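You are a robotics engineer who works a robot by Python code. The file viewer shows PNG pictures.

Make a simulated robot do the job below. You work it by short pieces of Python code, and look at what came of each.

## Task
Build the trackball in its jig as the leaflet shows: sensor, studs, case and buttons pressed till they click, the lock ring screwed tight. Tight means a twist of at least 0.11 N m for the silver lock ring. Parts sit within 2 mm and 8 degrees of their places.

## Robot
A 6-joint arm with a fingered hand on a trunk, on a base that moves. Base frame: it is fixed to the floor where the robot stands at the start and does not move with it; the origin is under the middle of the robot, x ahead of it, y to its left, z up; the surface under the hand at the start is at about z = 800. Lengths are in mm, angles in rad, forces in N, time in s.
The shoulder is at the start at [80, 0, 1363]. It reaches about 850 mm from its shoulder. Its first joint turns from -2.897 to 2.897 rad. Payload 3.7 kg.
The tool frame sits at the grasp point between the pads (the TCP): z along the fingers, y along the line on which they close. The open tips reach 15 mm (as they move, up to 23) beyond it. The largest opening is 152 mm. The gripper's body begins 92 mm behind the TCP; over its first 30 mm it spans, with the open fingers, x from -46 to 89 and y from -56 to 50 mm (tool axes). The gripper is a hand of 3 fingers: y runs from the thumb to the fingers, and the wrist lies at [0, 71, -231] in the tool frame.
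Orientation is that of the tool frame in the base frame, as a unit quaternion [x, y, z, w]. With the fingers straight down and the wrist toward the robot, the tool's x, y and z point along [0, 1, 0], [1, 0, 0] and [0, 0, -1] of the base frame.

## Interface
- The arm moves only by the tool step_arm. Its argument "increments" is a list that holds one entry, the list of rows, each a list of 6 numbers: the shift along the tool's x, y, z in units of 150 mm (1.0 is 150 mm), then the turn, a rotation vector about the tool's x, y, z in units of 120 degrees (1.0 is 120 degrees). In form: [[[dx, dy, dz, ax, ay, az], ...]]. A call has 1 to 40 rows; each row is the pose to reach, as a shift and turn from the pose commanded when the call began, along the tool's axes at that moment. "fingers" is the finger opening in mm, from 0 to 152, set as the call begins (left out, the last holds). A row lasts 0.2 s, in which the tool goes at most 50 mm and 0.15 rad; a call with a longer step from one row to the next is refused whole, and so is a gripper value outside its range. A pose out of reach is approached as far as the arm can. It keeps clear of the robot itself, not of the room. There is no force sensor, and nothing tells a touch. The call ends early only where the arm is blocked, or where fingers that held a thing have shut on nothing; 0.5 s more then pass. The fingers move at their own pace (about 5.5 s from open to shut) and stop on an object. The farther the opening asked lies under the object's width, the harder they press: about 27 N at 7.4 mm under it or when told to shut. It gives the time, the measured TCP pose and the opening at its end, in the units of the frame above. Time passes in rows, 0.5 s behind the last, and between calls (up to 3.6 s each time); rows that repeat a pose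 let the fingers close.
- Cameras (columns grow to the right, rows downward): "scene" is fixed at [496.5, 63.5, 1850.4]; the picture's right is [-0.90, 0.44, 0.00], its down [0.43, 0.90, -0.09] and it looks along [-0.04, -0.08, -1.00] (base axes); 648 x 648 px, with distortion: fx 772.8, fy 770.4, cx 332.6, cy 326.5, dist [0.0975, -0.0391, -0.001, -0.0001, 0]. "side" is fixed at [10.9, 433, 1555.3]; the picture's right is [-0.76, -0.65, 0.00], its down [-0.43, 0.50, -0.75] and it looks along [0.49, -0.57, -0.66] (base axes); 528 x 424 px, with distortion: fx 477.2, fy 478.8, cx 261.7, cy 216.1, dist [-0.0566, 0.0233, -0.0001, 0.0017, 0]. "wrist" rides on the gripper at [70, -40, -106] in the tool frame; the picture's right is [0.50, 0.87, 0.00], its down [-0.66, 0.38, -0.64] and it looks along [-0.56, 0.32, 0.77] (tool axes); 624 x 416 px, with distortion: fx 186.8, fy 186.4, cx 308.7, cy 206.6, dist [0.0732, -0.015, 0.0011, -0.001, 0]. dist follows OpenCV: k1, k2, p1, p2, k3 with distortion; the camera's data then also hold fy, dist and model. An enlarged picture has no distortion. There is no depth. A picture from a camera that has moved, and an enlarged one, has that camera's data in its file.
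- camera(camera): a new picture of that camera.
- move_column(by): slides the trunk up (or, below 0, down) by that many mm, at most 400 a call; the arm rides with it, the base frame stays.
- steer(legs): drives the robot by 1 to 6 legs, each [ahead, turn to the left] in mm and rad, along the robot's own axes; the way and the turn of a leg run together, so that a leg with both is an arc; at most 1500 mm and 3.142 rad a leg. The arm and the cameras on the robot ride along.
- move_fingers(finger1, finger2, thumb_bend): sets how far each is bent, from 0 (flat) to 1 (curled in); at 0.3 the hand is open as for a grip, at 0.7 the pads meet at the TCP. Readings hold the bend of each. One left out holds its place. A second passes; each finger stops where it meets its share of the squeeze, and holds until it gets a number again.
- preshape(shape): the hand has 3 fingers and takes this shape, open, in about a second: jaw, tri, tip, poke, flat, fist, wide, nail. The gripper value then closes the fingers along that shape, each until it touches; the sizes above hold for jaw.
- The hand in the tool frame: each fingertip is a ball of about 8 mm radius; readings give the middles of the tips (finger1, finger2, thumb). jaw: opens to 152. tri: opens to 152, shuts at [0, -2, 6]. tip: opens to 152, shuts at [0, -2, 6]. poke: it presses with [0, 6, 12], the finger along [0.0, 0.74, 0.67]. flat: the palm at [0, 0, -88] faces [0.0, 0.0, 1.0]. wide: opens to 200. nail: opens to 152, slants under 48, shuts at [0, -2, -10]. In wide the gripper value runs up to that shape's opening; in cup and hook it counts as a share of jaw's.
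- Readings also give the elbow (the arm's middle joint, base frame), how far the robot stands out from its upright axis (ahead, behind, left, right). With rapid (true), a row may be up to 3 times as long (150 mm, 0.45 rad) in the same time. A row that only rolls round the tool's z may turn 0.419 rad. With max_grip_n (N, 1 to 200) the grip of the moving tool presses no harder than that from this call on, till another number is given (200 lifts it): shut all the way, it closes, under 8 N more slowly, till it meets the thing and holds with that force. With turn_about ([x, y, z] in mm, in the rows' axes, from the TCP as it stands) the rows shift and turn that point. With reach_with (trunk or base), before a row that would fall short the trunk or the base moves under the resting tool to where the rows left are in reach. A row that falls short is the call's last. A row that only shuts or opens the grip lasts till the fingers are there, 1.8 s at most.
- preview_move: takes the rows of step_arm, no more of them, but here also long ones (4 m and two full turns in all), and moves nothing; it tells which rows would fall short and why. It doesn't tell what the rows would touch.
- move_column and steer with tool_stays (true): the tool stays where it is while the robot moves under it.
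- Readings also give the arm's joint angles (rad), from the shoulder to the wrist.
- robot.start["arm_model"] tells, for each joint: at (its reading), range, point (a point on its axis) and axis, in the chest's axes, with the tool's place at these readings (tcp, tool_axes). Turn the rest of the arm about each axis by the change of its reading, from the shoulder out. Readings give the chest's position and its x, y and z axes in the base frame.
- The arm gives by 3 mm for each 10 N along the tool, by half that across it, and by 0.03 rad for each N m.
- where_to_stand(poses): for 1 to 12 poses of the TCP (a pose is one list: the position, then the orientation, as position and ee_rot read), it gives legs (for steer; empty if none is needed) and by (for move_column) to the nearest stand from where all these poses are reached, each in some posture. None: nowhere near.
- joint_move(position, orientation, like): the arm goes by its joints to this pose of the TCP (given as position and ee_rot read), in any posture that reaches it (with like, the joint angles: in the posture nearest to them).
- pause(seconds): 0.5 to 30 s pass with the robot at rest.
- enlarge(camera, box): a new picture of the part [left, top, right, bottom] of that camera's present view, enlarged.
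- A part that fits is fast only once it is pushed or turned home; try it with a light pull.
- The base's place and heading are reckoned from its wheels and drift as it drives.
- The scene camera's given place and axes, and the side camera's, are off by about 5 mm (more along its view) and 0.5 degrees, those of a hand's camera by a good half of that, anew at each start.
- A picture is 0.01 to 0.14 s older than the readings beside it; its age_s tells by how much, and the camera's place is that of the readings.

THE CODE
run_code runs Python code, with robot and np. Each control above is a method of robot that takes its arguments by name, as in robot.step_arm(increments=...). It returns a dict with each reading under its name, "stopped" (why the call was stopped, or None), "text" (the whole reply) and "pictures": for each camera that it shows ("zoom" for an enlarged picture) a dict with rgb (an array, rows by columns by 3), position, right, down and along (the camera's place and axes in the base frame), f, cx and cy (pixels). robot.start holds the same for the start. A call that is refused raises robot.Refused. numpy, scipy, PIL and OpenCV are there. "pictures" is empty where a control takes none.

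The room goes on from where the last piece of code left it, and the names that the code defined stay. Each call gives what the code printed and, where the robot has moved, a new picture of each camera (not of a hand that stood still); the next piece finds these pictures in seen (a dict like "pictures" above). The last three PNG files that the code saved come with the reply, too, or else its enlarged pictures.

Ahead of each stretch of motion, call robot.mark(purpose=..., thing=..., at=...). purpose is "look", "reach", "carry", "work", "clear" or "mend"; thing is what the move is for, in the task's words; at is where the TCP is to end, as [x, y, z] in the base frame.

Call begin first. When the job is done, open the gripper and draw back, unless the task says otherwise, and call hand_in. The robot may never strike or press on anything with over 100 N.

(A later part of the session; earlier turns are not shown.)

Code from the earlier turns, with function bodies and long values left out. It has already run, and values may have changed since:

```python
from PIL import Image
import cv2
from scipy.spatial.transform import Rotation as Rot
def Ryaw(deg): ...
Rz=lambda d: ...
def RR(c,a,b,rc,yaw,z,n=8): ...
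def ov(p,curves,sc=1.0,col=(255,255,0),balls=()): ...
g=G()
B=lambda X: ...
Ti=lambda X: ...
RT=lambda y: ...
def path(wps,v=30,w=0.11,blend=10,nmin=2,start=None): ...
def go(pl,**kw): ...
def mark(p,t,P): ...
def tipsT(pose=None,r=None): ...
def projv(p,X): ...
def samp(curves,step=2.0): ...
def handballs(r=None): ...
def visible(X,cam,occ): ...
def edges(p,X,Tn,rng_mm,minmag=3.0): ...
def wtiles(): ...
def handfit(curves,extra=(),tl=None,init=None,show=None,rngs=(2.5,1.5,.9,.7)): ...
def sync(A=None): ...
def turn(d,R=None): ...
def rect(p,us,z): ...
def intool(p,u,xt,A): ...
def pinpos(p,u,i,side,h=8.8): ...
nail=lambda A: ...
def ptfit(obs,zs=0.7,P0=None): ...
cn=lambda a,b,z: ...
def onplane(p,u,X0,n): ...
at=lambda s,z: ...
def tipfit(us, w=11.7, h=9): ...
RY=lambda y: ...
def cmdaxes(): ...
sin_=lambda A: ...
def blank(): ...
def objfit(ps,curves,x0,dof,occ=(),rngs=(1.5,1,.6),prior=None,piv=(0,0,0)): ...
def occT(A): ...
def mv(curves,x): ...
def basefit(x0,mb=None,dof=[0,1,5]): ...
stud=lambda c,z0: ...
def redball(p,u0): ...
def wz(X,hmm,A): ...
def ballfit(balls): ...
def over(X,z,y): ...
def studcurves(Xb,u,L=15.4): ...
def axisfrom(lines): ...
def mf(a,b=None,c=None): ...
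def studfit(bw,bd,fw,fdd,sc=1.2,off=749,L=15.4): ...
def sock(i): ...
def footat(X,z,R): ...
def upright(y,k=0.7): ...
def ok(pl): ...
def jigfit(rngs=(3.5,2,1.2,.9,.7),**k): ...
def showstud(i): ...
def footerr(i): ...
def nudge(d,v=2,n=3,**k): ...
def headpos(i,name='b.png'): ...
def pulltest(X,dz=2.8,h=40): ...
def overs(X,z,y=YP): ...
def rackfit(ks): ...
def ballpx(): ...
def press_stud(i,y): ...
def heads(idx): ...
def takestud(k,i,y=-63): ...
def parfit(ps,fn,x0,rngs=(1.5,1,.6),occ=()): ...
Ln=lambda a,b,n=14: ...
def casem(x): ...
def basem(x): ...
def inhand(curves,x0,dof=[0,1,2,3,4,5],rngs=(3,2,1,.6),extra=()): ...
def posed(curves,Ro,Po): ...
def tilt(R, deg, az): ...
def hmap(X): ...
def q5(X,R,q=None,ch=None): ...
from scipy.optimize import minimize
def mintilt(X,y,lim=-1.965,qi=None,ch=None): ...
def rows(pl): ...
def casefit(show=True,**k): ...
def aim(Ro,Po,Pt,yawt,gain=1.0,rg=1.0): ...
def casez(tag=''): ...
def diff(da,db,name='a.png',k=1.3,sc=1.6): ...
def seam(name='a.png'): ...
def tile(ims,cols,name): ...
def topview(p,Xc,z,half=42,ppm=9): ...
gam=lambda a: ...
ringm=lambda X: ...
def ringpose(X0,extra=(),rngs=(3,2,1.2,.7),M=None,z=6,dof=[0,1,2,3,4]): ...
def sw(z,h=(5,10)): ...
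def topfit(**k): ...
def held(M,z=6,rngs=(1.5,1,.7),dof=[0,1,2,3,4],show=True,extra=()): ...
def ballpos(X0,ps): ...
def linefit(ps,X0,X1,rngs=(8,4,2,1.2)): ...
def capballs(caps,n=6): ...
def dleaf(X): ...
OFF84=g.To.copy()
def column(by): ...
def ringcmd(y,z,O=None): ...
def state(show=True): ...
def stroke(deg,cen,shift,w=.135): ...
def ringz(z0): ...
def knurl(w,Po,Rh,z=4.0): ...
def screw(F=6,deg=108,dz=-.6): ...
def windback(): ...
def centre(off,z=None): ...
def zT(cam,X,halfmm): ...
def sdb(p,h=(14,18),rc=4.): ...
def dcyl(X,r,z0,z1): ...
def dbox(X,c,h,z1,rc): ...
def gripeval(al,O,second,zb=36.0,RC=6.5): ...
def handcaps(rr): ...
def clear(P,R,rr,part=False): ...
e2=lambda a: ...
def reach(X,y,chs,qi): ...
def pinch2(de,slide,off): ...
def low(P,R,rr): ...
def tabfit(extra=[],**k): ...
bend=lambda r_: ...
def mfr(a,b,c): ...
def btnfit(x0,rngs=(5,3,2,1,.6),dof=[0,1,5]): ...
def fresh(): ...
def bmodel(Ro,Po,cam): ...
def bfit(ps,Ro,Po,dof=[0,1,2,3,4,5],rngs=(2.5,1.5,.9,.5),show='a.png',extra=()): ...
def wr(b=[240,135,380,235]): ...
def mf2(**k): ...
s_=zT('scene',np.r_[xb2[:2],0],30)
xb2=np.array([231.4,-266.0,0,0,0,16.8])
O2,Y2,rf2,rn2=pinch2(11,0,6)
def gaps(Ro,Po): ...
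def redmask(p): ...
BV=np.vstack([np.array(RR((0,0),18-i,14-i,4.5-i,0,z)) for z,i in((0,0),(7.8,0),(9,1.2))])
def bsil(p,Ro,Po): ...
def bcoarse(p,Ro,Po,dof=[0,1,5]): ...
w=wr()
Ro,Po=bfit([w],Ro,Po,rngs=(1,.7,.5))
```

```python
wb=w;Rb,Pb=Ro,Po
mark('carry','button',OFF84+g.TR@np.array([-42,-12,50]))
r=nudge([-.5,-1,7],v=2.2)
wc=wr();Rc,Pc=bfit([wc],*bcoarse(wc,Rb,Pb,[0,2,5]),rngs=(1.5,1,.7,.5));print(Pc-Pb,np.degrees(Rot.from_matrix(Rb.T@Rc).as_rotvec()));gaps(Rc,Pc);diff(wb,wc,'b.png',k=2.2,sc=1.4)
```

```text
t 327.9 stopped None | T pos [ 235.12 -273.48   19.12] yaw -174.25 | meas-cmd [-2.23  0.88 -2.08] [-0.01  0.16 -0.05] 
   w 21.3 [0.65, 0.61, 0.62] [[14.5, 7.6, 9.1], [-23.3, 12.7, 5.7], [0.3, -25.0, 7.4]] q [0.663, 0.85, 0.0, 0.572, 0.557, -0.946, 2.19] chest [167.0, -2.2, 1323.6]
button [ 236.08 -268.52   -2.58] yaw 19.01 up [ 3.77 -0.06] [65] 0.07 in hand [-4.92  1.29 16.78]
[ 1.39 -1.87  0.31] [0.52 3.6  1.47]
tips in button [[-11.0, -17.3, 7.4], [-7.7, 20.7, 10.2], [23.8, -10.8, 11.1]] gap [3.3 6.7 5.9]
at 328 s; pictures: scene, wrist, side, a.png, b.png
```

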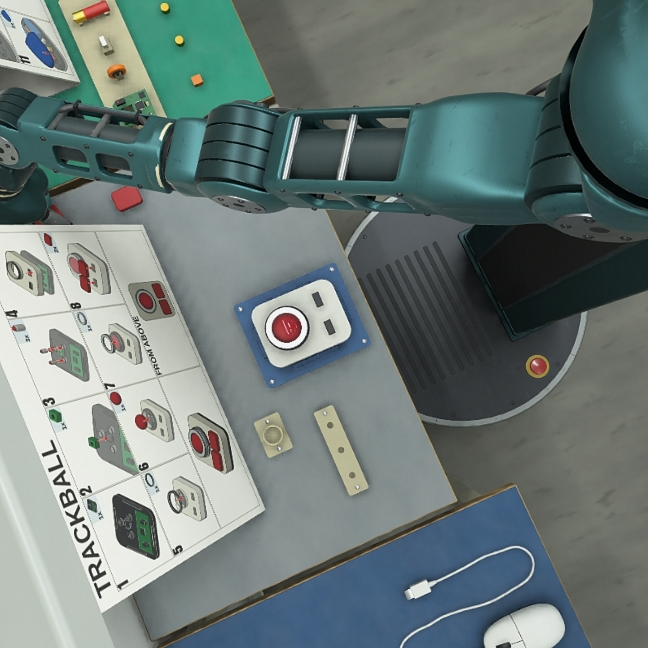

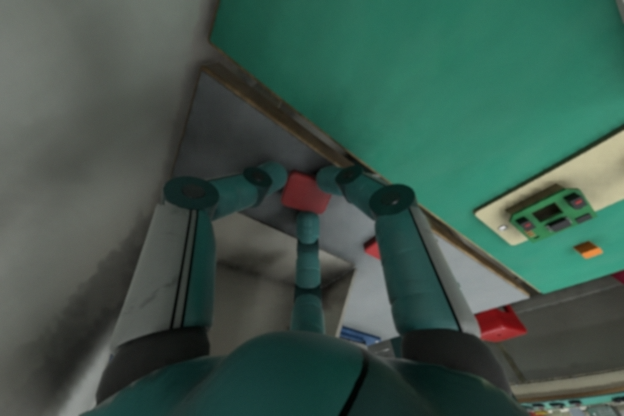

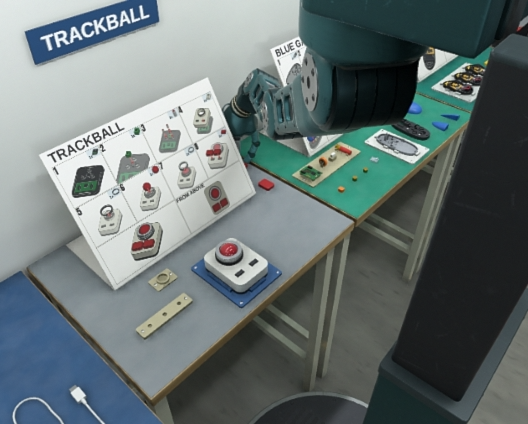

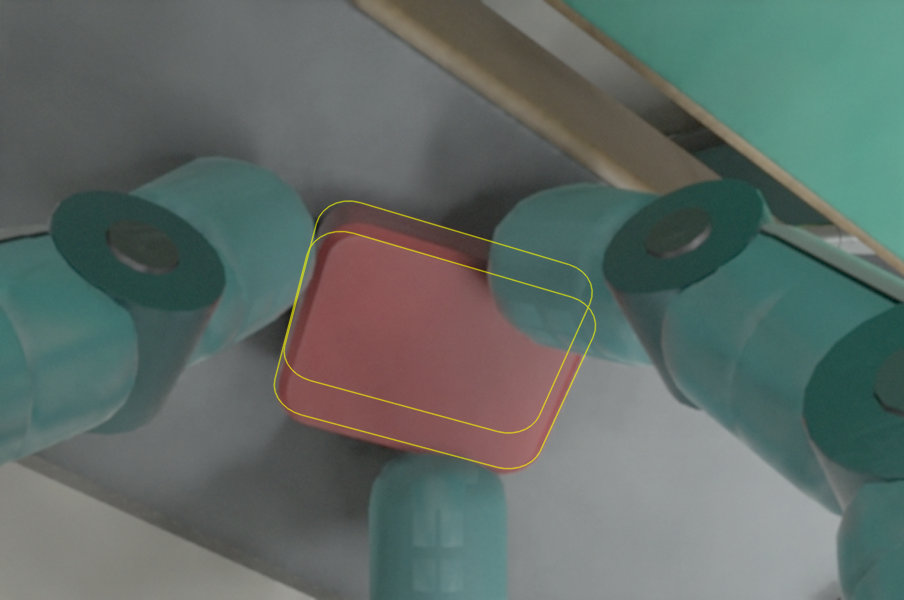

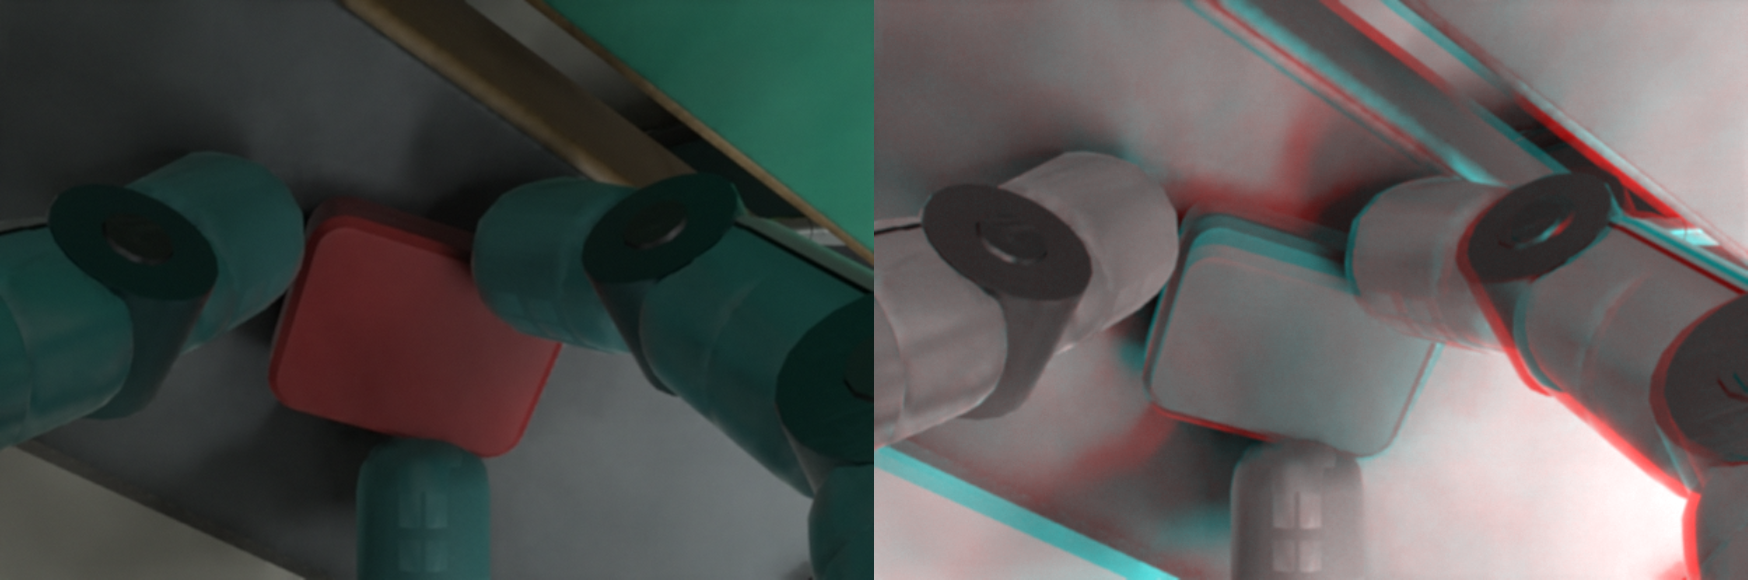

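```python
wc=wr([270,158,350,222])
for ro in(10,16):
    R_=Rb@Rot.from_rotvec([np.radians(ro),0,0]).as_matrix()
    R_,P_=bcoarse(wc,R_,Pb-[0,0,2],[0,1,2,3,4,5]);R_,P_=bfit([wc],R_,P_,rngs=(1,.7,.5));print(P_-Pb,np.degrees(Rot.from_matrix(Rb.T@R_).as_rotvec()));gaps(R_,P_)
s_=zT('scene',np.r_[xb2[:2],0],30)
tile([ov({**p,'rgb':gam(p['rgb'])},[],700/p['rgb'].shape[0]) for p in(wc,s_)],2,'b.png')
```

```text
button [ 233.98 -265.37   -5.71] yaw 13.87 up [ -0.24 -15.25] [74] 0.03 in hand [-8.27  3.05 19.91]
[-0.71  1.29 -2.82] [14.07 -4.46 -3.04]
tips in button [[-6.8, -18.3, 16.6], [-6.5, 19.4, 10.0], [27.4, -9.2, 13.4]] gap [4.3 5.4 9.4]
button [ 235.15 -266.6    -3.76] yaw 11.9 up [ -2.32 -19.27] [71] 0.05 in hand [-6.93  2.02 17.96]
[ 0.46  0.05 -0.87] [17.64 -7.46 -4.4 ]
tips in button [[-6.7, -16.5, 15.8], [-7.5, 20.7, 6.9], [27.2, -7.0, 10.3]] gap [2.5 6.7 9.2]
at 328 s; pictures: a.png, b.png
```

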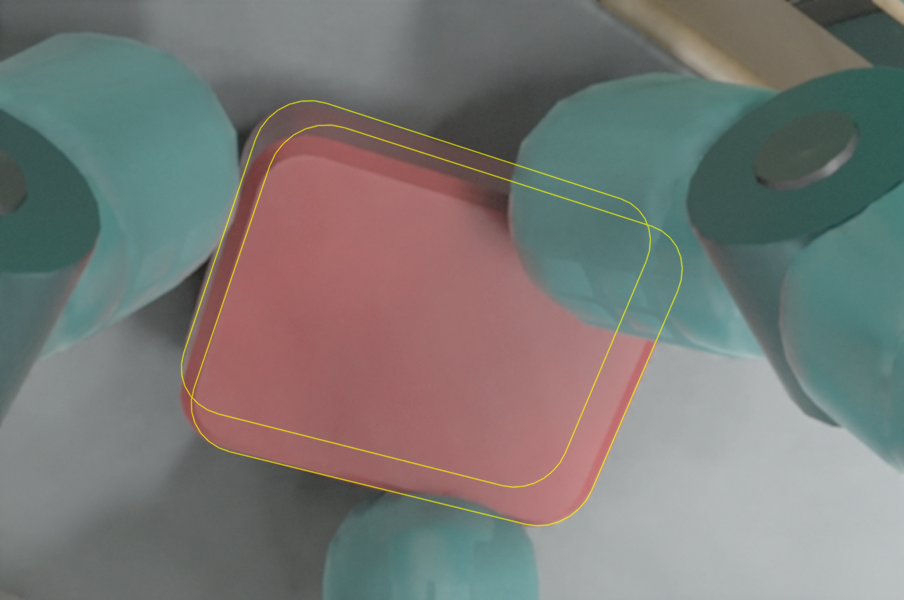

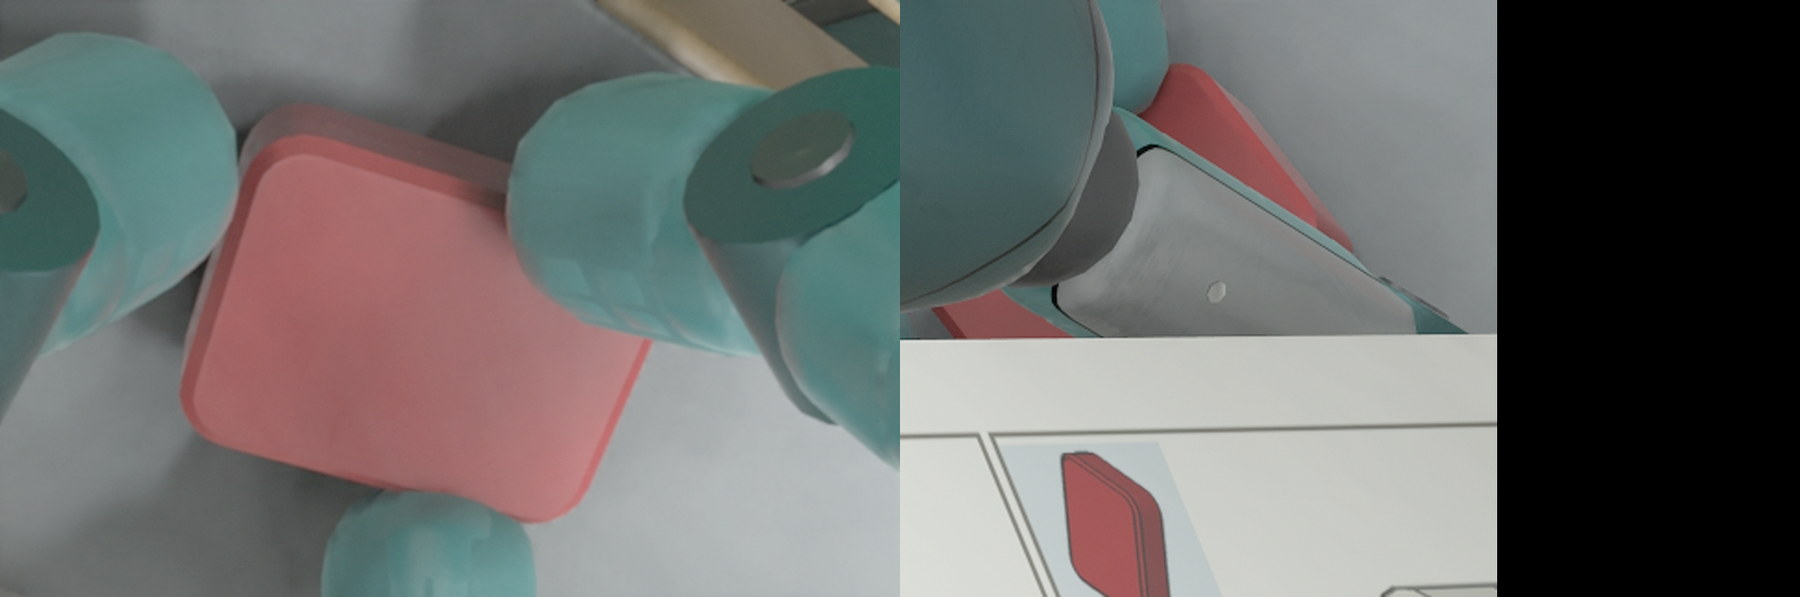

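```python
for c in ('scene','side','wrist'):
    p=robot.camera(camera=c)['pictures'][c];Image.fromarray(p['rgb']).save(c+'.png')
```

```text
at 328 s; pictures: scene.png, side.png, wrist.png
```

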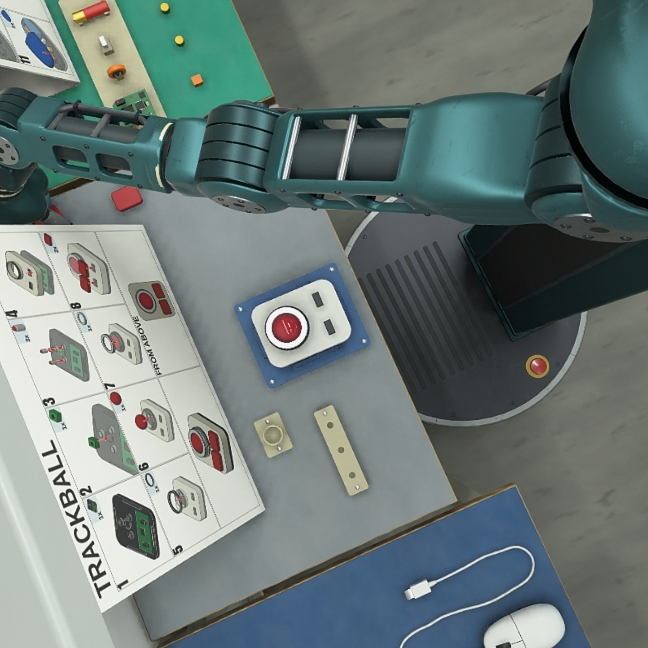

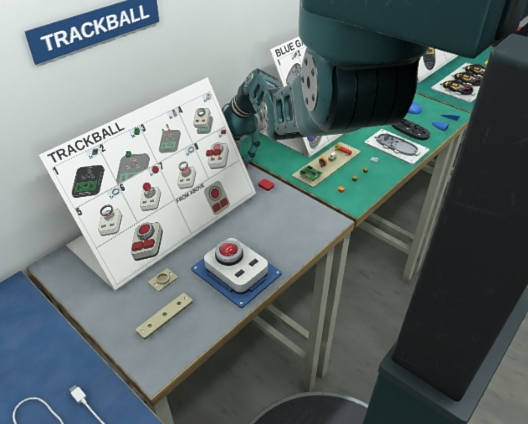

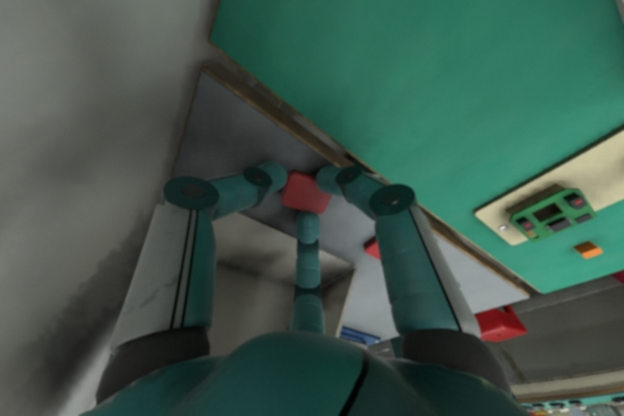

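```python
A=tabfit()
w=wr([262,155,352,225]);s_=zT('side',[235,-268,5],35)
try:
    print(g.O)
except: pass
Ro=Rz(15)@Rot.from_rotvec([np.radians(12),0,0]).as_matrix();Po=np.array([235,-268,3.])
Ro,Po=bcoarse(w,Ro,Po,dof=[0,1,3,5]);print(Po)
Ro,Po=bfit([w,s_],Ro,Po)
gaps(Ro,Po)
```

```text
hand [ 235.24 -274.85   19.99] yaw -174.15 zaxis(deg) [-0.2  -0.01] | -cmd [-2.14 -0.57 -1.21] -read [ 0.12 -1.36  0.87] [ 0.    0.04 -0.1 ] n 37 med 0.1
(array([[-0.1 , -0.94,  0.33],
       [-0.99,  0.13,  0.08],
       [-0.12, -0.32, -0.94]]), array([-6.93,  2.02, 17.96]))
[ 232.36 -268.94    3.  ]
button [ 232.68 -268.6     2.15] yaw 17.83 up [  5.16 -10.39] [95, 47] 0.1 in hand [-6.48  1.85 17.85]
tips in button [[-10.2, -17.3, 12.2], [-7.5, 20.7, 8.0], [24.6, -9.7, 13.3]] gap [3.3 6.7 6.6]
at 328 s; pictures: a.png
```

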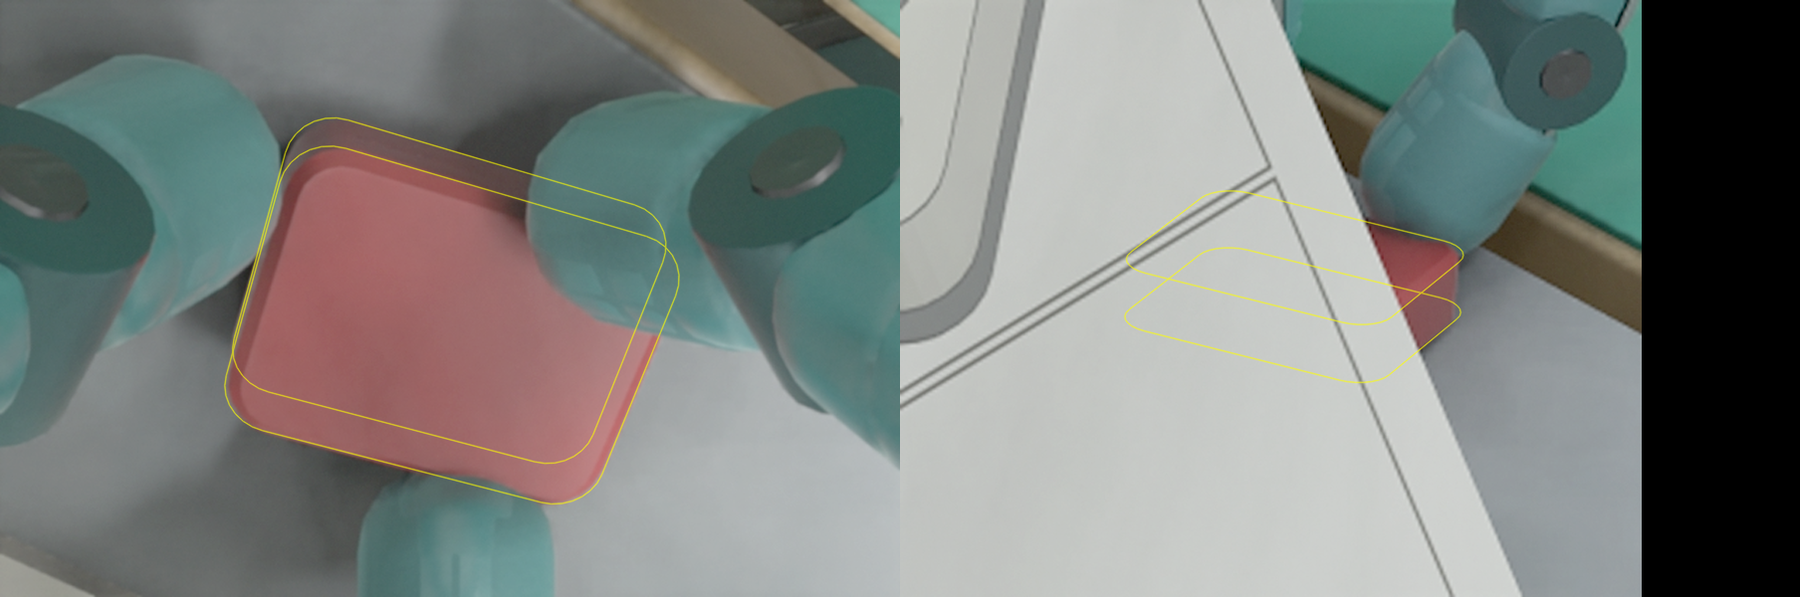

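```python
print(len(g.log))
for i,(P,R,r) in enumerate(g.log):
    t=np.array(r['fingertips']);print(i,r['time'],r['shape'],'w',r['width'],'r',np.hypot(t[:,0],t[:,1]).round(1),'z',t[:,2],'P',Ti(P).round(0))
```

```text
142.  18.]
39 101.1 fingers w 9.3 r [11.1 11.6 15.9] z [5.7 6.3 5.9] P [ -2. 142.  19.]
40 103.8 fingers w 4.1 r [11.2 12.4 10.1] z [6.7 6.3 5.9] P [ -0. 146.  19.]
41 105.1 fingers w 5.0 r [12.4 12.6 10.1] z [7.  7.1 5.9] P [ -0. 146.  39.]
42 107.8 fingers w 5.0 r [12.4 12.6 10.1] z [7.  7.1 5.9] P [ -8. -11.  39.]
43 108.9 fingers w 5.0 r [12.4 12.6 10.1] z [7.  7.1 5.9] P [ -9. -11.  37.]
44 109.8 fingers w 4.9 r [12.4 12.6 10.1] z [7.  7.1 5.9] P [ -9. -11.  36.]
45 110.5 fingers w 4.9 r [12.4 12.6 10.1] z [7.  7.1 5.9] P [ -9. -10.  36.]
46 111.8 fingers w 4.9 r [12.4 12.6 10.1] z [7.  7.1 5.9] P [ -9. -10.  31.]
47 113.3 jaw w 13.8 r [16.4 14.6 15.6] z [7.1 6.9 5.8] P [ -9. -11.  45.]
48 115.8 jaw w 0.2 r [6.6 5.8 6. ] z [5.3 4.8 6.6] P [ -9. -12.  32.]
49 117.3 jaw w 0.2 r [7.2 7.1 6.6] z [7.7 7.2 6.6] P [ -9. -12.  45.]
50 118.4 jaw w 16.5 r [15.9 16.4 15.8] z [6.4 5.5 5.9] P [ -9. -12.  45.]
51 119.6 jaw w 15.8 r [16.2 16.4 15.8] z [6.9 5.5 5.9] P [ -9. -12.  31.]
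52 122.1 fingers w 4.5 r [10.  10.4 12.9] z [6.8 5.8 5.5] P [ -9. -12.  34.]
53 125.3 jaw w 19.8 r [17.4 17.  18.2] z [5.3 5.9 5.9] P [  0. 180.  25.]
54 126.2 jaw w 19.8 r [17.4 17.  18.2] z [5.3 5.9 5.9] P [  0. 180.  21.]
55 127.0 jaw w 19.8 r [17.4 17.  18.2] z [5.3 5.9 5.9] P [ -1. 179.  21.]
56 130.1 fingers w 5.3 r [12.3 12.9 10.4] z [6.4 6.8 7.3] P [ -1. 179.  43.]
57 133.1 fingers w 5.3 r [12.3 12.9 10.4] z [6.4 6.8 6.8] P [17.  5. 39.]
58 134.3 fingers w 5.3 r [12.3 12.9 10.4] z [6.4 6.8 6.8] P [16.  5. 34.]
59 135.1 fingers w 5.2 r [12.3 12.9 10.4] z [6.4 6.8 6.8] P [16.  5. 33.]
60 136.6 jaw w 14.2 r [16.2 16.1 14.7] z [5.6 5.7 6.8] P [17.  4. 46.]
61 139.3 jaw w 0.0 r [5.7 6.8 5.3] z [5.6 5.7 6.5] P [16.  4. 33.]
62 140.6 jaw w 0.0 r [6.4 6.5 6.8] z [6.  5.8 6.8] P [16.  4. 47.]
63 143.4 jaw w 16.9 r [16.7 17.3 17.2] z [5.7 5.4 6.5] P [ -0. 216.  25.]
64 144.1 jaw w 16.9 r [16.7 17.3 17.2] z [5.7 5.4 6.5] P [  0. 215.  21.]
65 144.7 jaw w 16.9 r [16.7 17.3 17.2] z [5.7 5.4 6.5] P [ -0. 215.  21.]
66 146.8 fingers w 4.2 r [11.7 12.1  9.9] z [6.8 6.8 7.7] P [ -0. 215.  39.]
67 149.7 fingers w 5.4 r [12.4 12.5 11.2] z [6.3 6.3 6.3] P [-9. 20. 39.]
68 150.6 fingers w 5.4 r [12.4 12.5 11.2] z [6.3 6.3 6.3] P [-8. 20. 37.]
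69 151.2 fingers w 5.4 r [12.4 12.5 11.2] z [6.3 6.3 6.3] P [-9. 20. 37.]
70 152.5 fingers w 5.4 r [12.4 12.5 11.2] z [6.3 6.3 6.3] P [-9. 19. 33.]
71 153.4 fingers w 5.4 r [12.4 12.5 11.2] z [6.3 6.3 6.3] P [-10.  19.  32.]
72 154.1 fingers w 5.4 r [12.4 12.5 11.2] z [6.3 6.3 6.3] P [-11.  18.  29.]
73 156.0 jaw w 15.3 r [16.7 15.8 15.3] z [6.4 6.2 6.2] P [-9. 18. 45.]
74 158.6 jaw w 0.0 r [4.8 6.1 5.7] z [4.4 5.7 6.9] P [-9. 18. 31.]
75 161.1 jaw w 0.0 r [6.4 6.9 7.3] z [7.4 5.9 7.6] P [-9. 18. 45.]
76 164.2 jaw w 62.7 r [38.8 39.6 38.4] z [6.1 6.1 5.7] P [ -21. -178.   52.]
77 165.3 jaw w 62.7 r [38.8 39.6 38.4] z [6.1 6.1 5.7] P [ -22. -179.   35.]
78 167.0 jaw w 45.1 r [28.4 27.8 29.6] z [4.7 4.7 4.8] P [ -22. -179.   35.]
79 168.3 jaw w 45.4 r [28.4 27.8 29.6] z [4.7 4.7 4.8] P [ -22. -179.   49.]
80 174.7 jaw w 44.3 r [28.4 27.8 29. ] z [4.7 4.7 7. ] P [-2.  4. 77.]
81 176.4 jaw w 44.9 r [28.4 27.8 30.5] z [4.7 4.7 5.1] P [ 0.  3. 55.]
82 178.1 jaw w 45.0 r [28.4 27.8 29.4] z [4.7 4.7 5.4] P [-0.  3. 46.]
83 179.7 jaw w 46.9 r [28.8 27.8 29.4] z [3.6 4.7 5.4] P [-0.  3. 36.]
84 181.3 jaw w 45.6 r [28.9 27.8 29.4] z [5.2 4.7 5.4] P [-0.  3. 48.]
85 182.6 jaw w 44.4 r [28.9 28.  29.4] z [5.2 5.9 5.4] P [-0.  3. 50.]
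86 183.4 jaw w 44.7 r [28.9 27.7 29.9] z [5.2 5.7 5.4] P [-0.  3. 47.]
87 185.9 jaw w 72.1 r [45.5 44.  44.2] z [6.3 6.5 6.1] P [ 8. 26. 77.]
88 188.8 jaw w 72.1 r [45.5 44.  44.2] z [6.3 6.5 6.1] P [ 69. 212.  29.]
89 190.2 jaw w 68.3 r [42.1 42.5 42. ] z [6.2 6.1 6.3] P [ 69. 213.  14.]
90 191.5 jaw w 52.9 r [34.1 33.9 33.9] z [6.4 6.1 6.3] P [ 69. 213.  14.]
91 192.9 jaw w 51.8 r [34.  34.4 33.9] z [5.7 6.4 6.3] P [ 69. 213.  26.]
92 194.8 jaw w 62.1 r [39.7 38.1 39.3] z [5.2 5.6 5.3] P [ 71. 211.   7.]
93 195.9 jaw w 56.4 r [35.  34.2 33.9] z [5.  5.1 5.4] P [ 71. 211.   7.]
94 197.4 jaw w 53.1 r [36.2 35.2 36.2] z [7.8 6.4 7.5] P [ 71. 211.  20.]
95 198.6 jaw w 59.3 r [38.6 37.8 37.8] z [6.  6.  6.5] P [ 71. 211.   9.]
96 199.6 jaw w 53.0 r [36.1 35.6 32.3] z [5.8 6.  6.9] P [ 71. 211.   9.]
97 201.0 jaw w 50.7 r [36.1 34.4 32.3] z [5.8 5.8 6.9] P [ 71. 211.  16.]
98 202.1 jaw w 50.7 r [36.1 34.4 32.3] z [5.8 5.8 6.9] P [ 71. 211.  26.]
99 205.3 jaw w 50.7 r [36.1 34.4 32.3] z [5.8 5.8 6.9] P [-0.  1. 69.]
100 206.6 jaw w 50.8 r [36.1 34.4 32.3] z [5.8 5.8 6.9] P [-1.  0. 64.]
101 208.5 jaw w 41.1 r [26.1 26.2 24.7] z [5.6 5.2 5.2] P [-1. -0. 59.]
102 211.5 jaw w 54.2 r [35.7 35.8 34.7] z [6.1 6.1 6. ] P [ 72. 123.  46.]
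103 212.7 jaw w 46.9 r [30.5 31.5 32. ] z [6.4 6.1 5.8] P [ 73. 123.  34.]
104 213.4 jaw w 41.2 r [25.9 26.7 25.2] z [4.  4.5 4.6] P [ 73. 123.  34.]
105 214.7 jaw w 40.4 r [25.9 26.7 25.2] z [4.  4.5 4.6] P [ 73. 123.  40.]
106 217.5 jaw w 40.4 r [25.9 26.7 25.2] z [4.  4.5 4.6] P [-4.  2. 70.]
107 219.0 jaw w 38.8 r [25.9 26.2 25.2] z [4.  6.  4.6] P [-3.  2. 61.]
108 220.2 jaw w 48.3 r [30.4 31.8 32.4] z [6.  6.  6.1] P [-3.  2. 61.]
109 223.2 jaw w 76.0 r [46.5 46.  46. ] z [5.7 6.7 6.6] P [ 76. 254.  52.]
110 228.0 jaw w 76.0 r [46.5 46.  46. ] z [5.7 6.7 6.6] P [193. 270.  28.]
111 229.5 jaw w 76.0 r [46.5 46.  46. ] z [5.7 6.7 6.6] P [192. 264.  13.]
112 230.8 jaw w 51.3 r [30.  36.9 29.7] z [4.6 5.1 4.8] P [192. 264.  13.]
113 232.1 jaw w 50.7 r [30.  36.3 29.7] z [4.6 6.1 4.8] P [191. 273.  25.]
114 234.4 jaw w 49.9 r [30.  36.3 29.7] z [4.6 6.1 4.8] P [ 71. 245.  51.]
115 240.5 jaw w 50.5 r [29.5 37.5 29.7] z [5.4 5.5 4.8] P [-2. -4. 70.]
116 242.0 jaw w 50.1 r [29.5 37.5 29.7] z [5.4 5.5 4.8] P [-1. -4. 63.]
117 243.5 jaw w 49.5 r [29.5 38.1 29.7] z [5.4 6.3 4.8] P [-1. -5. 60.]
118 247.0 jaw w 49.6 r [29.5 36.1 30.6] z [5.4 4.6 5.5] P [-8.  4. 59.]
119 251.5 jaw w 63.1 r [39.2 40.1 39.5] z [6.  6.1 6.6] P [-1.  1. 56.]
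120 252.6 jaw w 50.6 r [33.1 33.6 31.9] z [6.6 5.7 5. ] P [-1.  1. 56.]
121 256.2 jaw w 51.8 r [32.4 33.6 32.9] z [6.1 5.7 4.4] P [-3.  2. 55.]
122 259.5 jaw w 60.9 r [38.1 38.4 38.4] z [5.9 6.6 6.1] P [-1.  1. 56.]
123 260.7 jaw w 51.4 r [33.  33.1 32. ] z [4.9 6.7 5.1] P [-1.  1. 56.]
124 264.2 jaw w 50.9 r [32.3 33.1 32. ] z [5.9 6.7 5.1] P [-3.  2. 55.]
125 267.2 jaw w 60.7 r [37.7 38.2 39.3] z [6.2 6.1 6.1] P [-1.  1. 56.]
126 268.3 jaw w 47.6 r [33.  32.3 31.8] z [6.6 5.9 5.7] P [-1.  1. 56.]
127 272.0 jaw w 47.8 r [33.  32.3 31.8] z [6.6 5.9 5.7] P [-3.  2. 55.]
128 275.2 jaw w 59.8 r [38.7 39.2 39.4] z [6.1 5.8 7.1] P [-1.  1. 56.]
129 276.3 jaw w 48.8 r [34.  33.1 31.1] z [6.7 6.4 5.7] P [-1.  1. 56.]
130 280.0 jaw w 49.3 r [34.  33.1 31.5] z [6.7 6.4 5.9] P [-3.  2. 54.]
131 283.1 jaw w 60.3 r [38.  38.9 39. ] z [6.5 6.7 6.4] P [-1.  1. 56.]
132 284.1 jaw w 47.5 r [32.6 33.6 30.9] z [5.9 6.3 6.3] P [-1.  1. 56.]
133 287.8 jaw w 49.4 r [32.1 33.6 32. ] z [5.6 6.3 5.1] P [-3.  2. 54.]
134 291.9 jaw w 60.1 r [38.3 38.4 38.2] z [5.8 5.6 6. ] P [-1.  1. 54.]
135 293.5 jaw w 50.2 r [33.6 34.  33. ] z [6.2 5.4 6.9] P [-1.  1. 54.]
136 297.2 jaw w 50.2 r [31.4 34.  33.1] z [6.  5.4 6.6] P [-3.  2. 53.]
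137 298.3 jaw w 58.7 r [36.5 37.8 38.7] z [6.4 6.1 7.3] P [-3.  2. 53.]
138 304.7 jaw w 68.9 r [42.5 43.8 42.9] z [6.6 6.  6.7] P [  69. -266.   52.]
139 309.9 jaw w 80.5 r [47.9 48.1 49.7] z [7.3 6.1 5.7] P [ 236. -282.   27.]
140 311.6 jaw w 86.9 r [52.  52.6 52.3] z [7.4 5.7 5.5] P [ 239. -272.   14.]
141 314.7 fingers w 49.1 r [46.5 35.1 26.1] z [9.4 6.2 5.8] P [ 239. -269.   18.]
142 318.5 fingers w 22.0 r [17.7 33.2 24.6] z [5.7 6.1 6.6] P [ 239. -269.   14.]
143 321.5 fingers w 20.1 r [14.9 33.  25.5] z [6.1 7.2 6.8] P [ 239. -270.   19.]
144 323.0 fingers w 20.8 r [14.8 32.5 25.5] z [6.3 7.7 6.8] P [ 238. -273.   22.]
145 325.3 fingers w 25.6 r [22.5 37.2 25.5] z [5.8 5.8 6.8] P [ 238. -273.   14.]
146 327.9 fingers w 21.3 r [16.4 26.5 25. ] z [9.1 5.7 7.4] P [ 237. -274.   21.]
at 328 s; pictures: none, as the robot has not moved
```

```python
sync()
for X in ([235.2,-274.9,20],[230.8,-269.2,18],[230.8,-269.2,14],[228,-270,14]):
    for y in(-174,-168,-163):
        pl=path([(B(X),RT(y))],v=3,w=.05)
        print(X,y,clear(np.array(X),Ryaw(y),[33,33,33],True),robot.preview_move(increments=rows(pl))['text'][:60])
```

```text
[235.2, -274.9, 20] -174 [77, 16, 67, 89, 24, 11, 17] every row is in reach
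fingertips at the last pose, as now be
[235.2, -274.9, 20] -168 [79, 16, 65, 88, 24, 11, 12] every row is in reach
fingertips at the last pose, as now be
[235.2, -274.9, 20] -163 [80, 17, 62, 86, 25, 11, 6] every row is in reach
fingertips at the last pose, as now be
[230.8, -269.2, 18] -174 [71, 10, 62, 83, 18, 5, 21] every row is in reach
fingertips at the last pose, as now be
[230.8, -269.2, 18] -168 [73, 10, 59, 81, 19, 5, 17] every row is in reach
fingertips at the last pose, as now be
[230.8, -269.2, 18] -163 [74, 11, 57, 80, 19, 5, 11] every row is in reach
fingertips at the last pose, as now be
[230.8, -269.2, 14] -174 [71, 12, 63, 83, 18, 6, 21] every row is in reach
fingertips at the last pose, as now be
[230.8, -269.2, 14] -168 [73, 12, 61, 82, 19, 6, 17] every row is in reach
fingertips at the last pose, as now be
[230.8, -269.2, 14] -163 [75, 12, 58, 80, 19, 5, 11] every row is in reach
fingertips at the last pose, as now be
[228, -270, 14] -174 [71, 11, 62, 83, 19, 6, 24] every row is in reach
fingertips at the last pose, as now be
[228, -270, 14] -168 [73, 11, 59, 82, 19, 6, 19] every row is in reach
fingertips at the last pose, as now be
[228, -270, 14] -163 [75, 11, 57, 80, 20, 6, 14] every row is in reach
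fingertips at the last pose, as now be
at 328 s; pictures: scene, wrist, side
```

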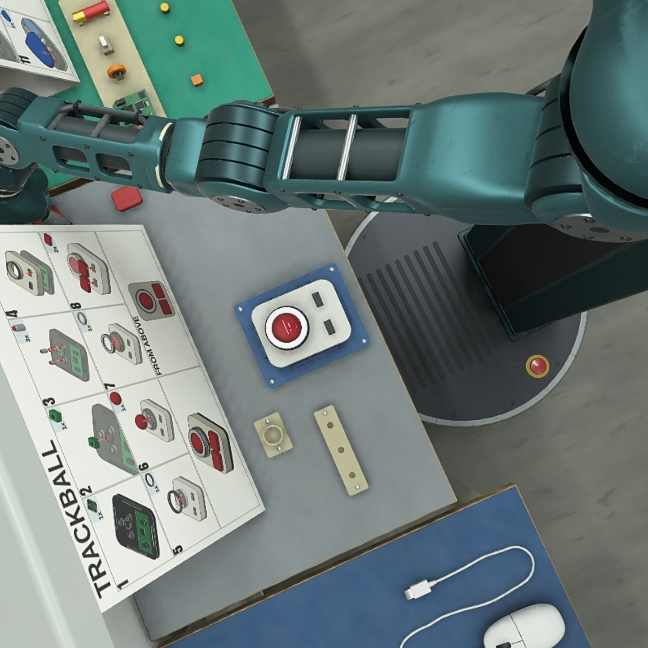

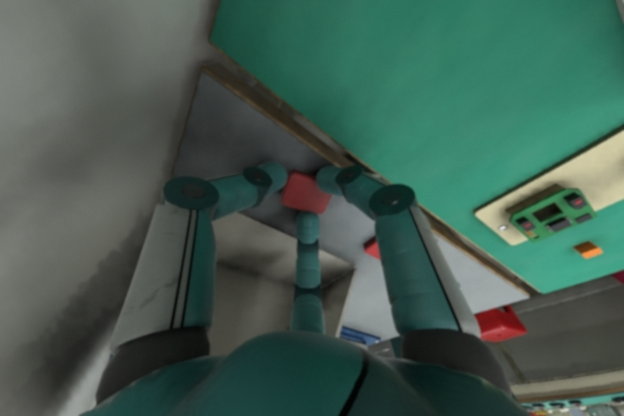

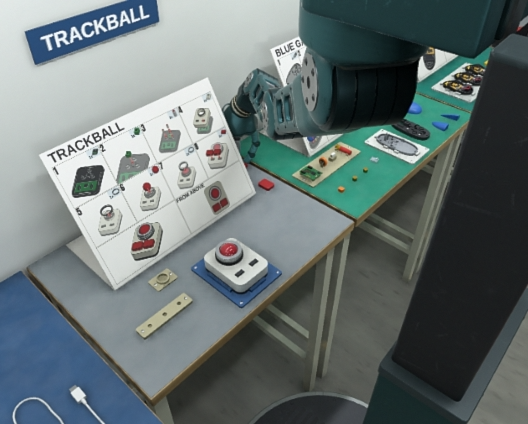

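```python
X=[231.5,-271,16.5]
mark('mend','red button',B(X))
pl=path([(B(X),RT(-167))],v=1.8,w=.04,nmin=5)
go(ok(pl),fingers=48)
A=tabfit()
w=wr([262,155,352,225]);s_=zT('side',[235,-268,5],35)
Ro,Po=bcoarse(w,Rz(17),np.array([232.7,-268.6,0]))
Ro,Po=bfit([w,s_],Ro,Po,dof=[0,1,5]);gaps(Ro,Po)
```

```text
t 329.4 stopped None | T pos [ 230.81 -269.53   14.91] yaw -166.87 | meas-cmd [-0.63  1.49 -1.59] [ 0.09 -0.07  0.13] 
   w 47.9 [0.57, 0.57, 0.58] [[28.8, 15.3, 6.8], [-28.5, 14.5, 5.6], [-0.2, -32.0, 5.8]] q [0.672, 0.869, 0.0, 0.517, 0.628, -0.99, 2.028] chest [167.3, -2.3, 1323.6]
hand [ 232.8  -270.26   16.8 ] yaw -166.76 zaxis(deg) [0.04 0.11] | -cmd [1.3  0.74 0.3 ] -read [ 1.99 -0.73  1.89] [ 0.02  0.03 -0.09] n 49 med 0.09
button [ 232.06 -266.96    0.  ] yaw 13.93 up [0. 0.] [123, 19] 0.08 in hand [-3.35 -0.02 16.81]
tips in button [[-15.7, -32.0, 9.9], [-14.2, 25.3, 11.2], [31.9, -3.6, 11.0]] gap [18.1 11.3 13.9]
at 329 s; pictures: scene, wrist, side, a.png
```

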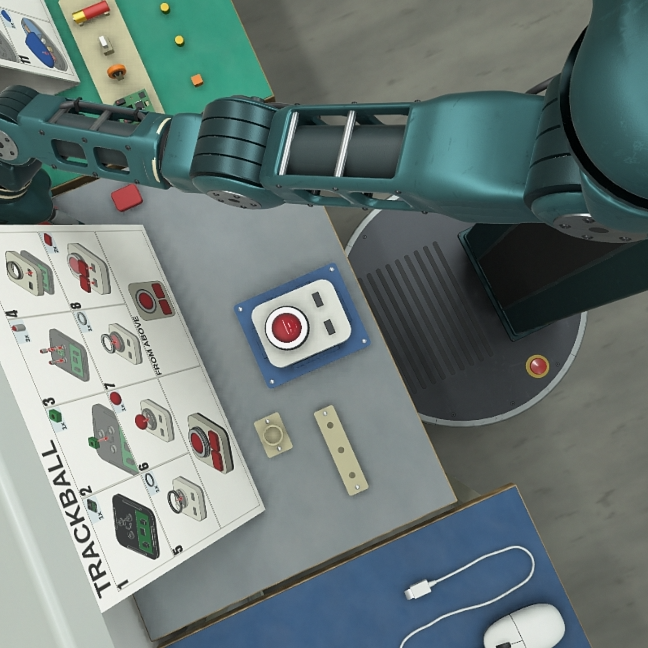

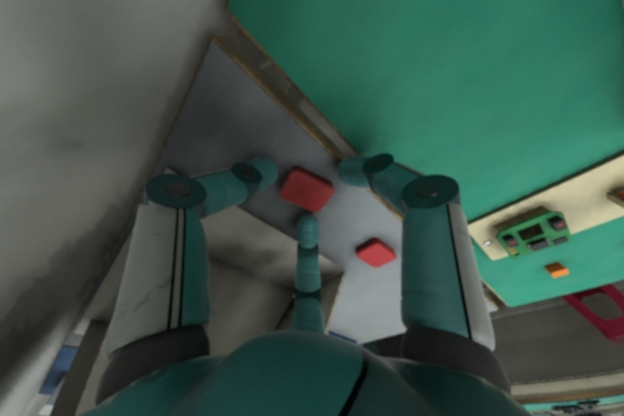

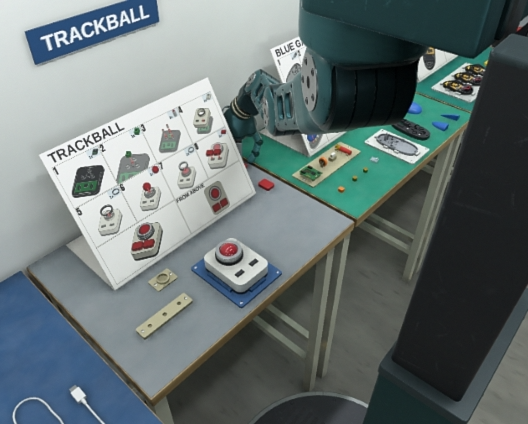

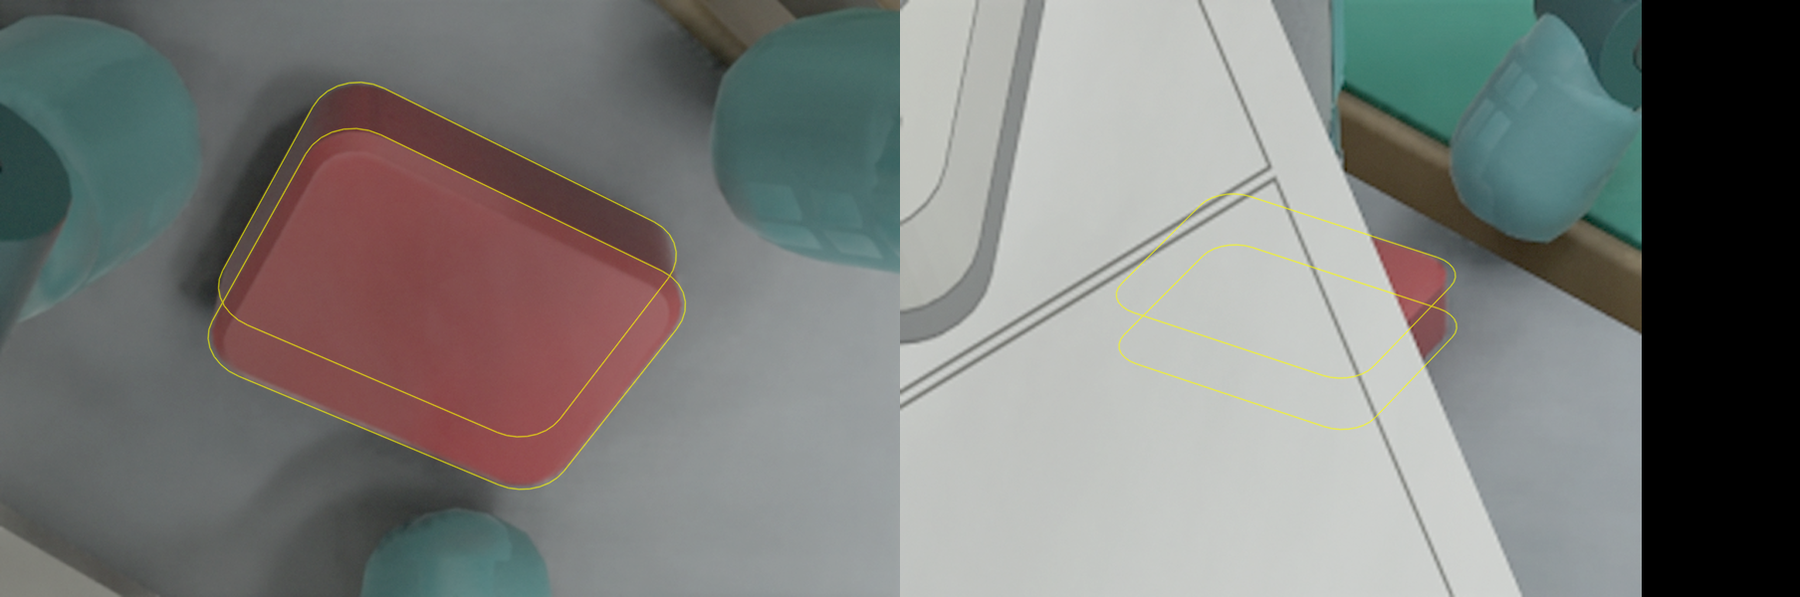

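```python
g.To=g.To-g.TR@(np.array([1.3,.74,.3])*.6)
xb2=(Ro,Po)
X=[231.0,-268.8,12.2]
mark('reach','red button',B(X))
pl=path([(B([231.2,-269.3,15.5]),RT(-166.3)),(B(X),RT(-166.1))],v=1.8,w=.04,nmin=4,blend=1)
go(ok(pl),fingers=42)
A=tabfit()
w=wr([262,155,352,225])
Ro,Po=bfit([w],Ro,Po,dof=[0,1,5]);gaps(Ro,Po)
```

```text
t 330.5 stopped None | T pos [ 232.28 -268.66   12.49] yaw -166.45 | meas-cmd [1.28 0.09 0.29] [ 0.09 -0.07 -0.35] 
   w 42.1 [0.6, 0.6, 0.59] [[23.6, 14.5, 5.9], [-23.9, 13.7, 6.4], [-0.4, -29.1, 6.1]] q [0.67, 0.887, 0.0, 0.468, 0.646, -0.967, 1.997] chest [166.8, -2.3, 1323.6]
hand [ 232.44 -269.2    12.98] yaw -166.29 zaxis(deg) [0.06 0.09] | -cmd [ 1.44 -0.4   0.78] -read [ 0.16 -0.54  0.49] [ 0.    0.01 -0.04] n 40 med 0.07
button [ 232.65 -268.06    0.  ] yaw 15.13 up [0. 0.] [111] 0.04 in hand [-1.05 -0.46 12.98]
tips in button [[-15.6, -24.3, 7.0], [-13.6, 23.2, 6.6], [28.6, -1.4, 6.9]] gap [10.4  9.2 10.6]
at 331 s; pictures: scene, wrist, side, a.png
```

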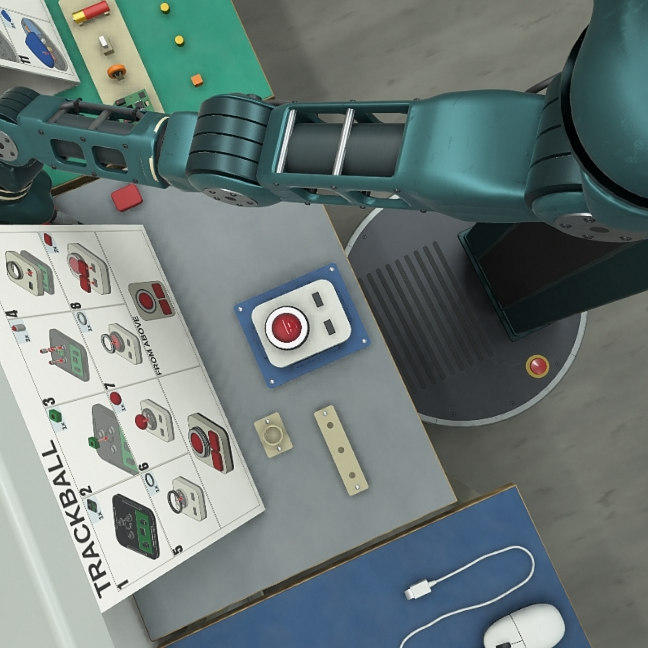

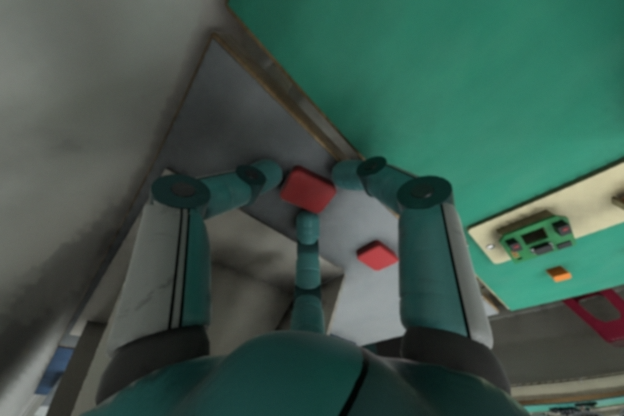

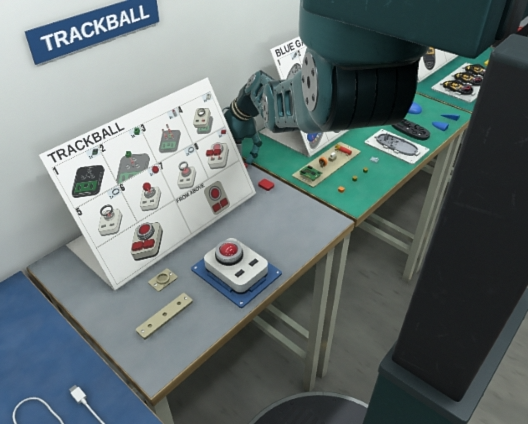

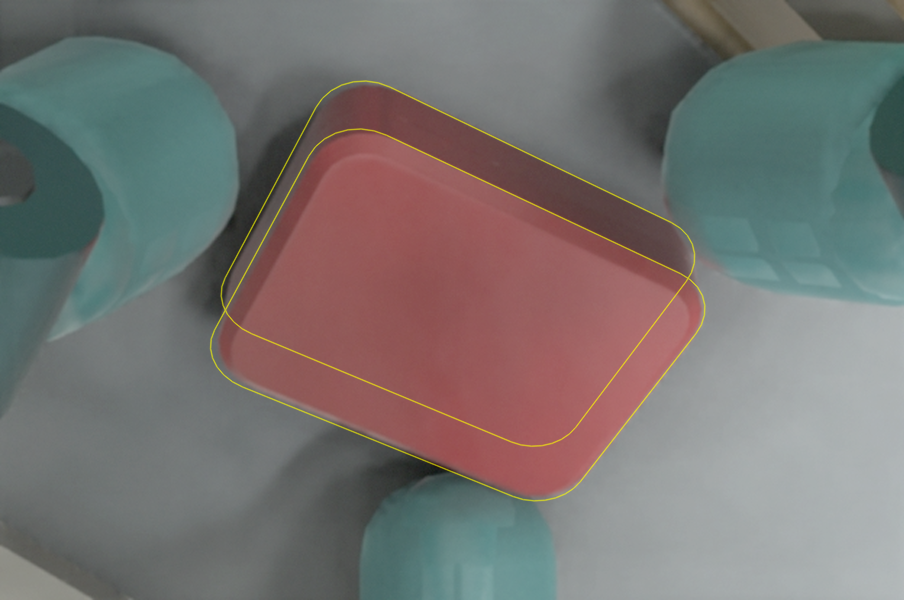

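```python
R2,P2=bfit([w],Ro,Po,dof=[0,1,2,5]);gaps(R2,P2)
s_=zT('side',[226,-290,5],22)
Image.fromarray(gam(s_['rgb'])).save('b.png')
print([ (r['position'],P.round(1)) for P,R,r in g.log[-9:]])
```

```text
button [ 231.68 -267.42   -1.7 ] yaw 15.17 up [0. 0.] [120] 0.04 in hand [-1.89  0.34 14.69]
tips in button [[-14.8, -25.1, 8.7], [-12.8, 22.3, 8.3], [29.4, -2.3, 8.6]] gap [11.2  8.3 11.4]
[([740.6, -323.9, 814.9], array([ 740.4, -325. ,  816.7])), ([741.3, -319.7, 820.8], array([ 740.9, -322.1,  820.9])), ([739.6, -320.4, 815.5], array([ 740.9, -322.1,  816. ])), ([739.9, -321.4, 819.7], array([ 740.9, -323.1,  821. ])), ([739.7, -324.0, 823.3], array([ 739.8, -326. ,  824. ])), ([738.9, -324.9, 816.9], array([ 739.4, -326.3,  816.6])), ([736.6, -326.4, 821.5], array([ 738.8, -327.3,  823.6])), ([734.6, -321.8, 818.5], array([ 735.2, -323.3,  820.1])), ([735.3, -321.4, 815.9], array([ 734. , -321.5,  815.6]))]
at 331 s; pictures: a.png, b.png
```

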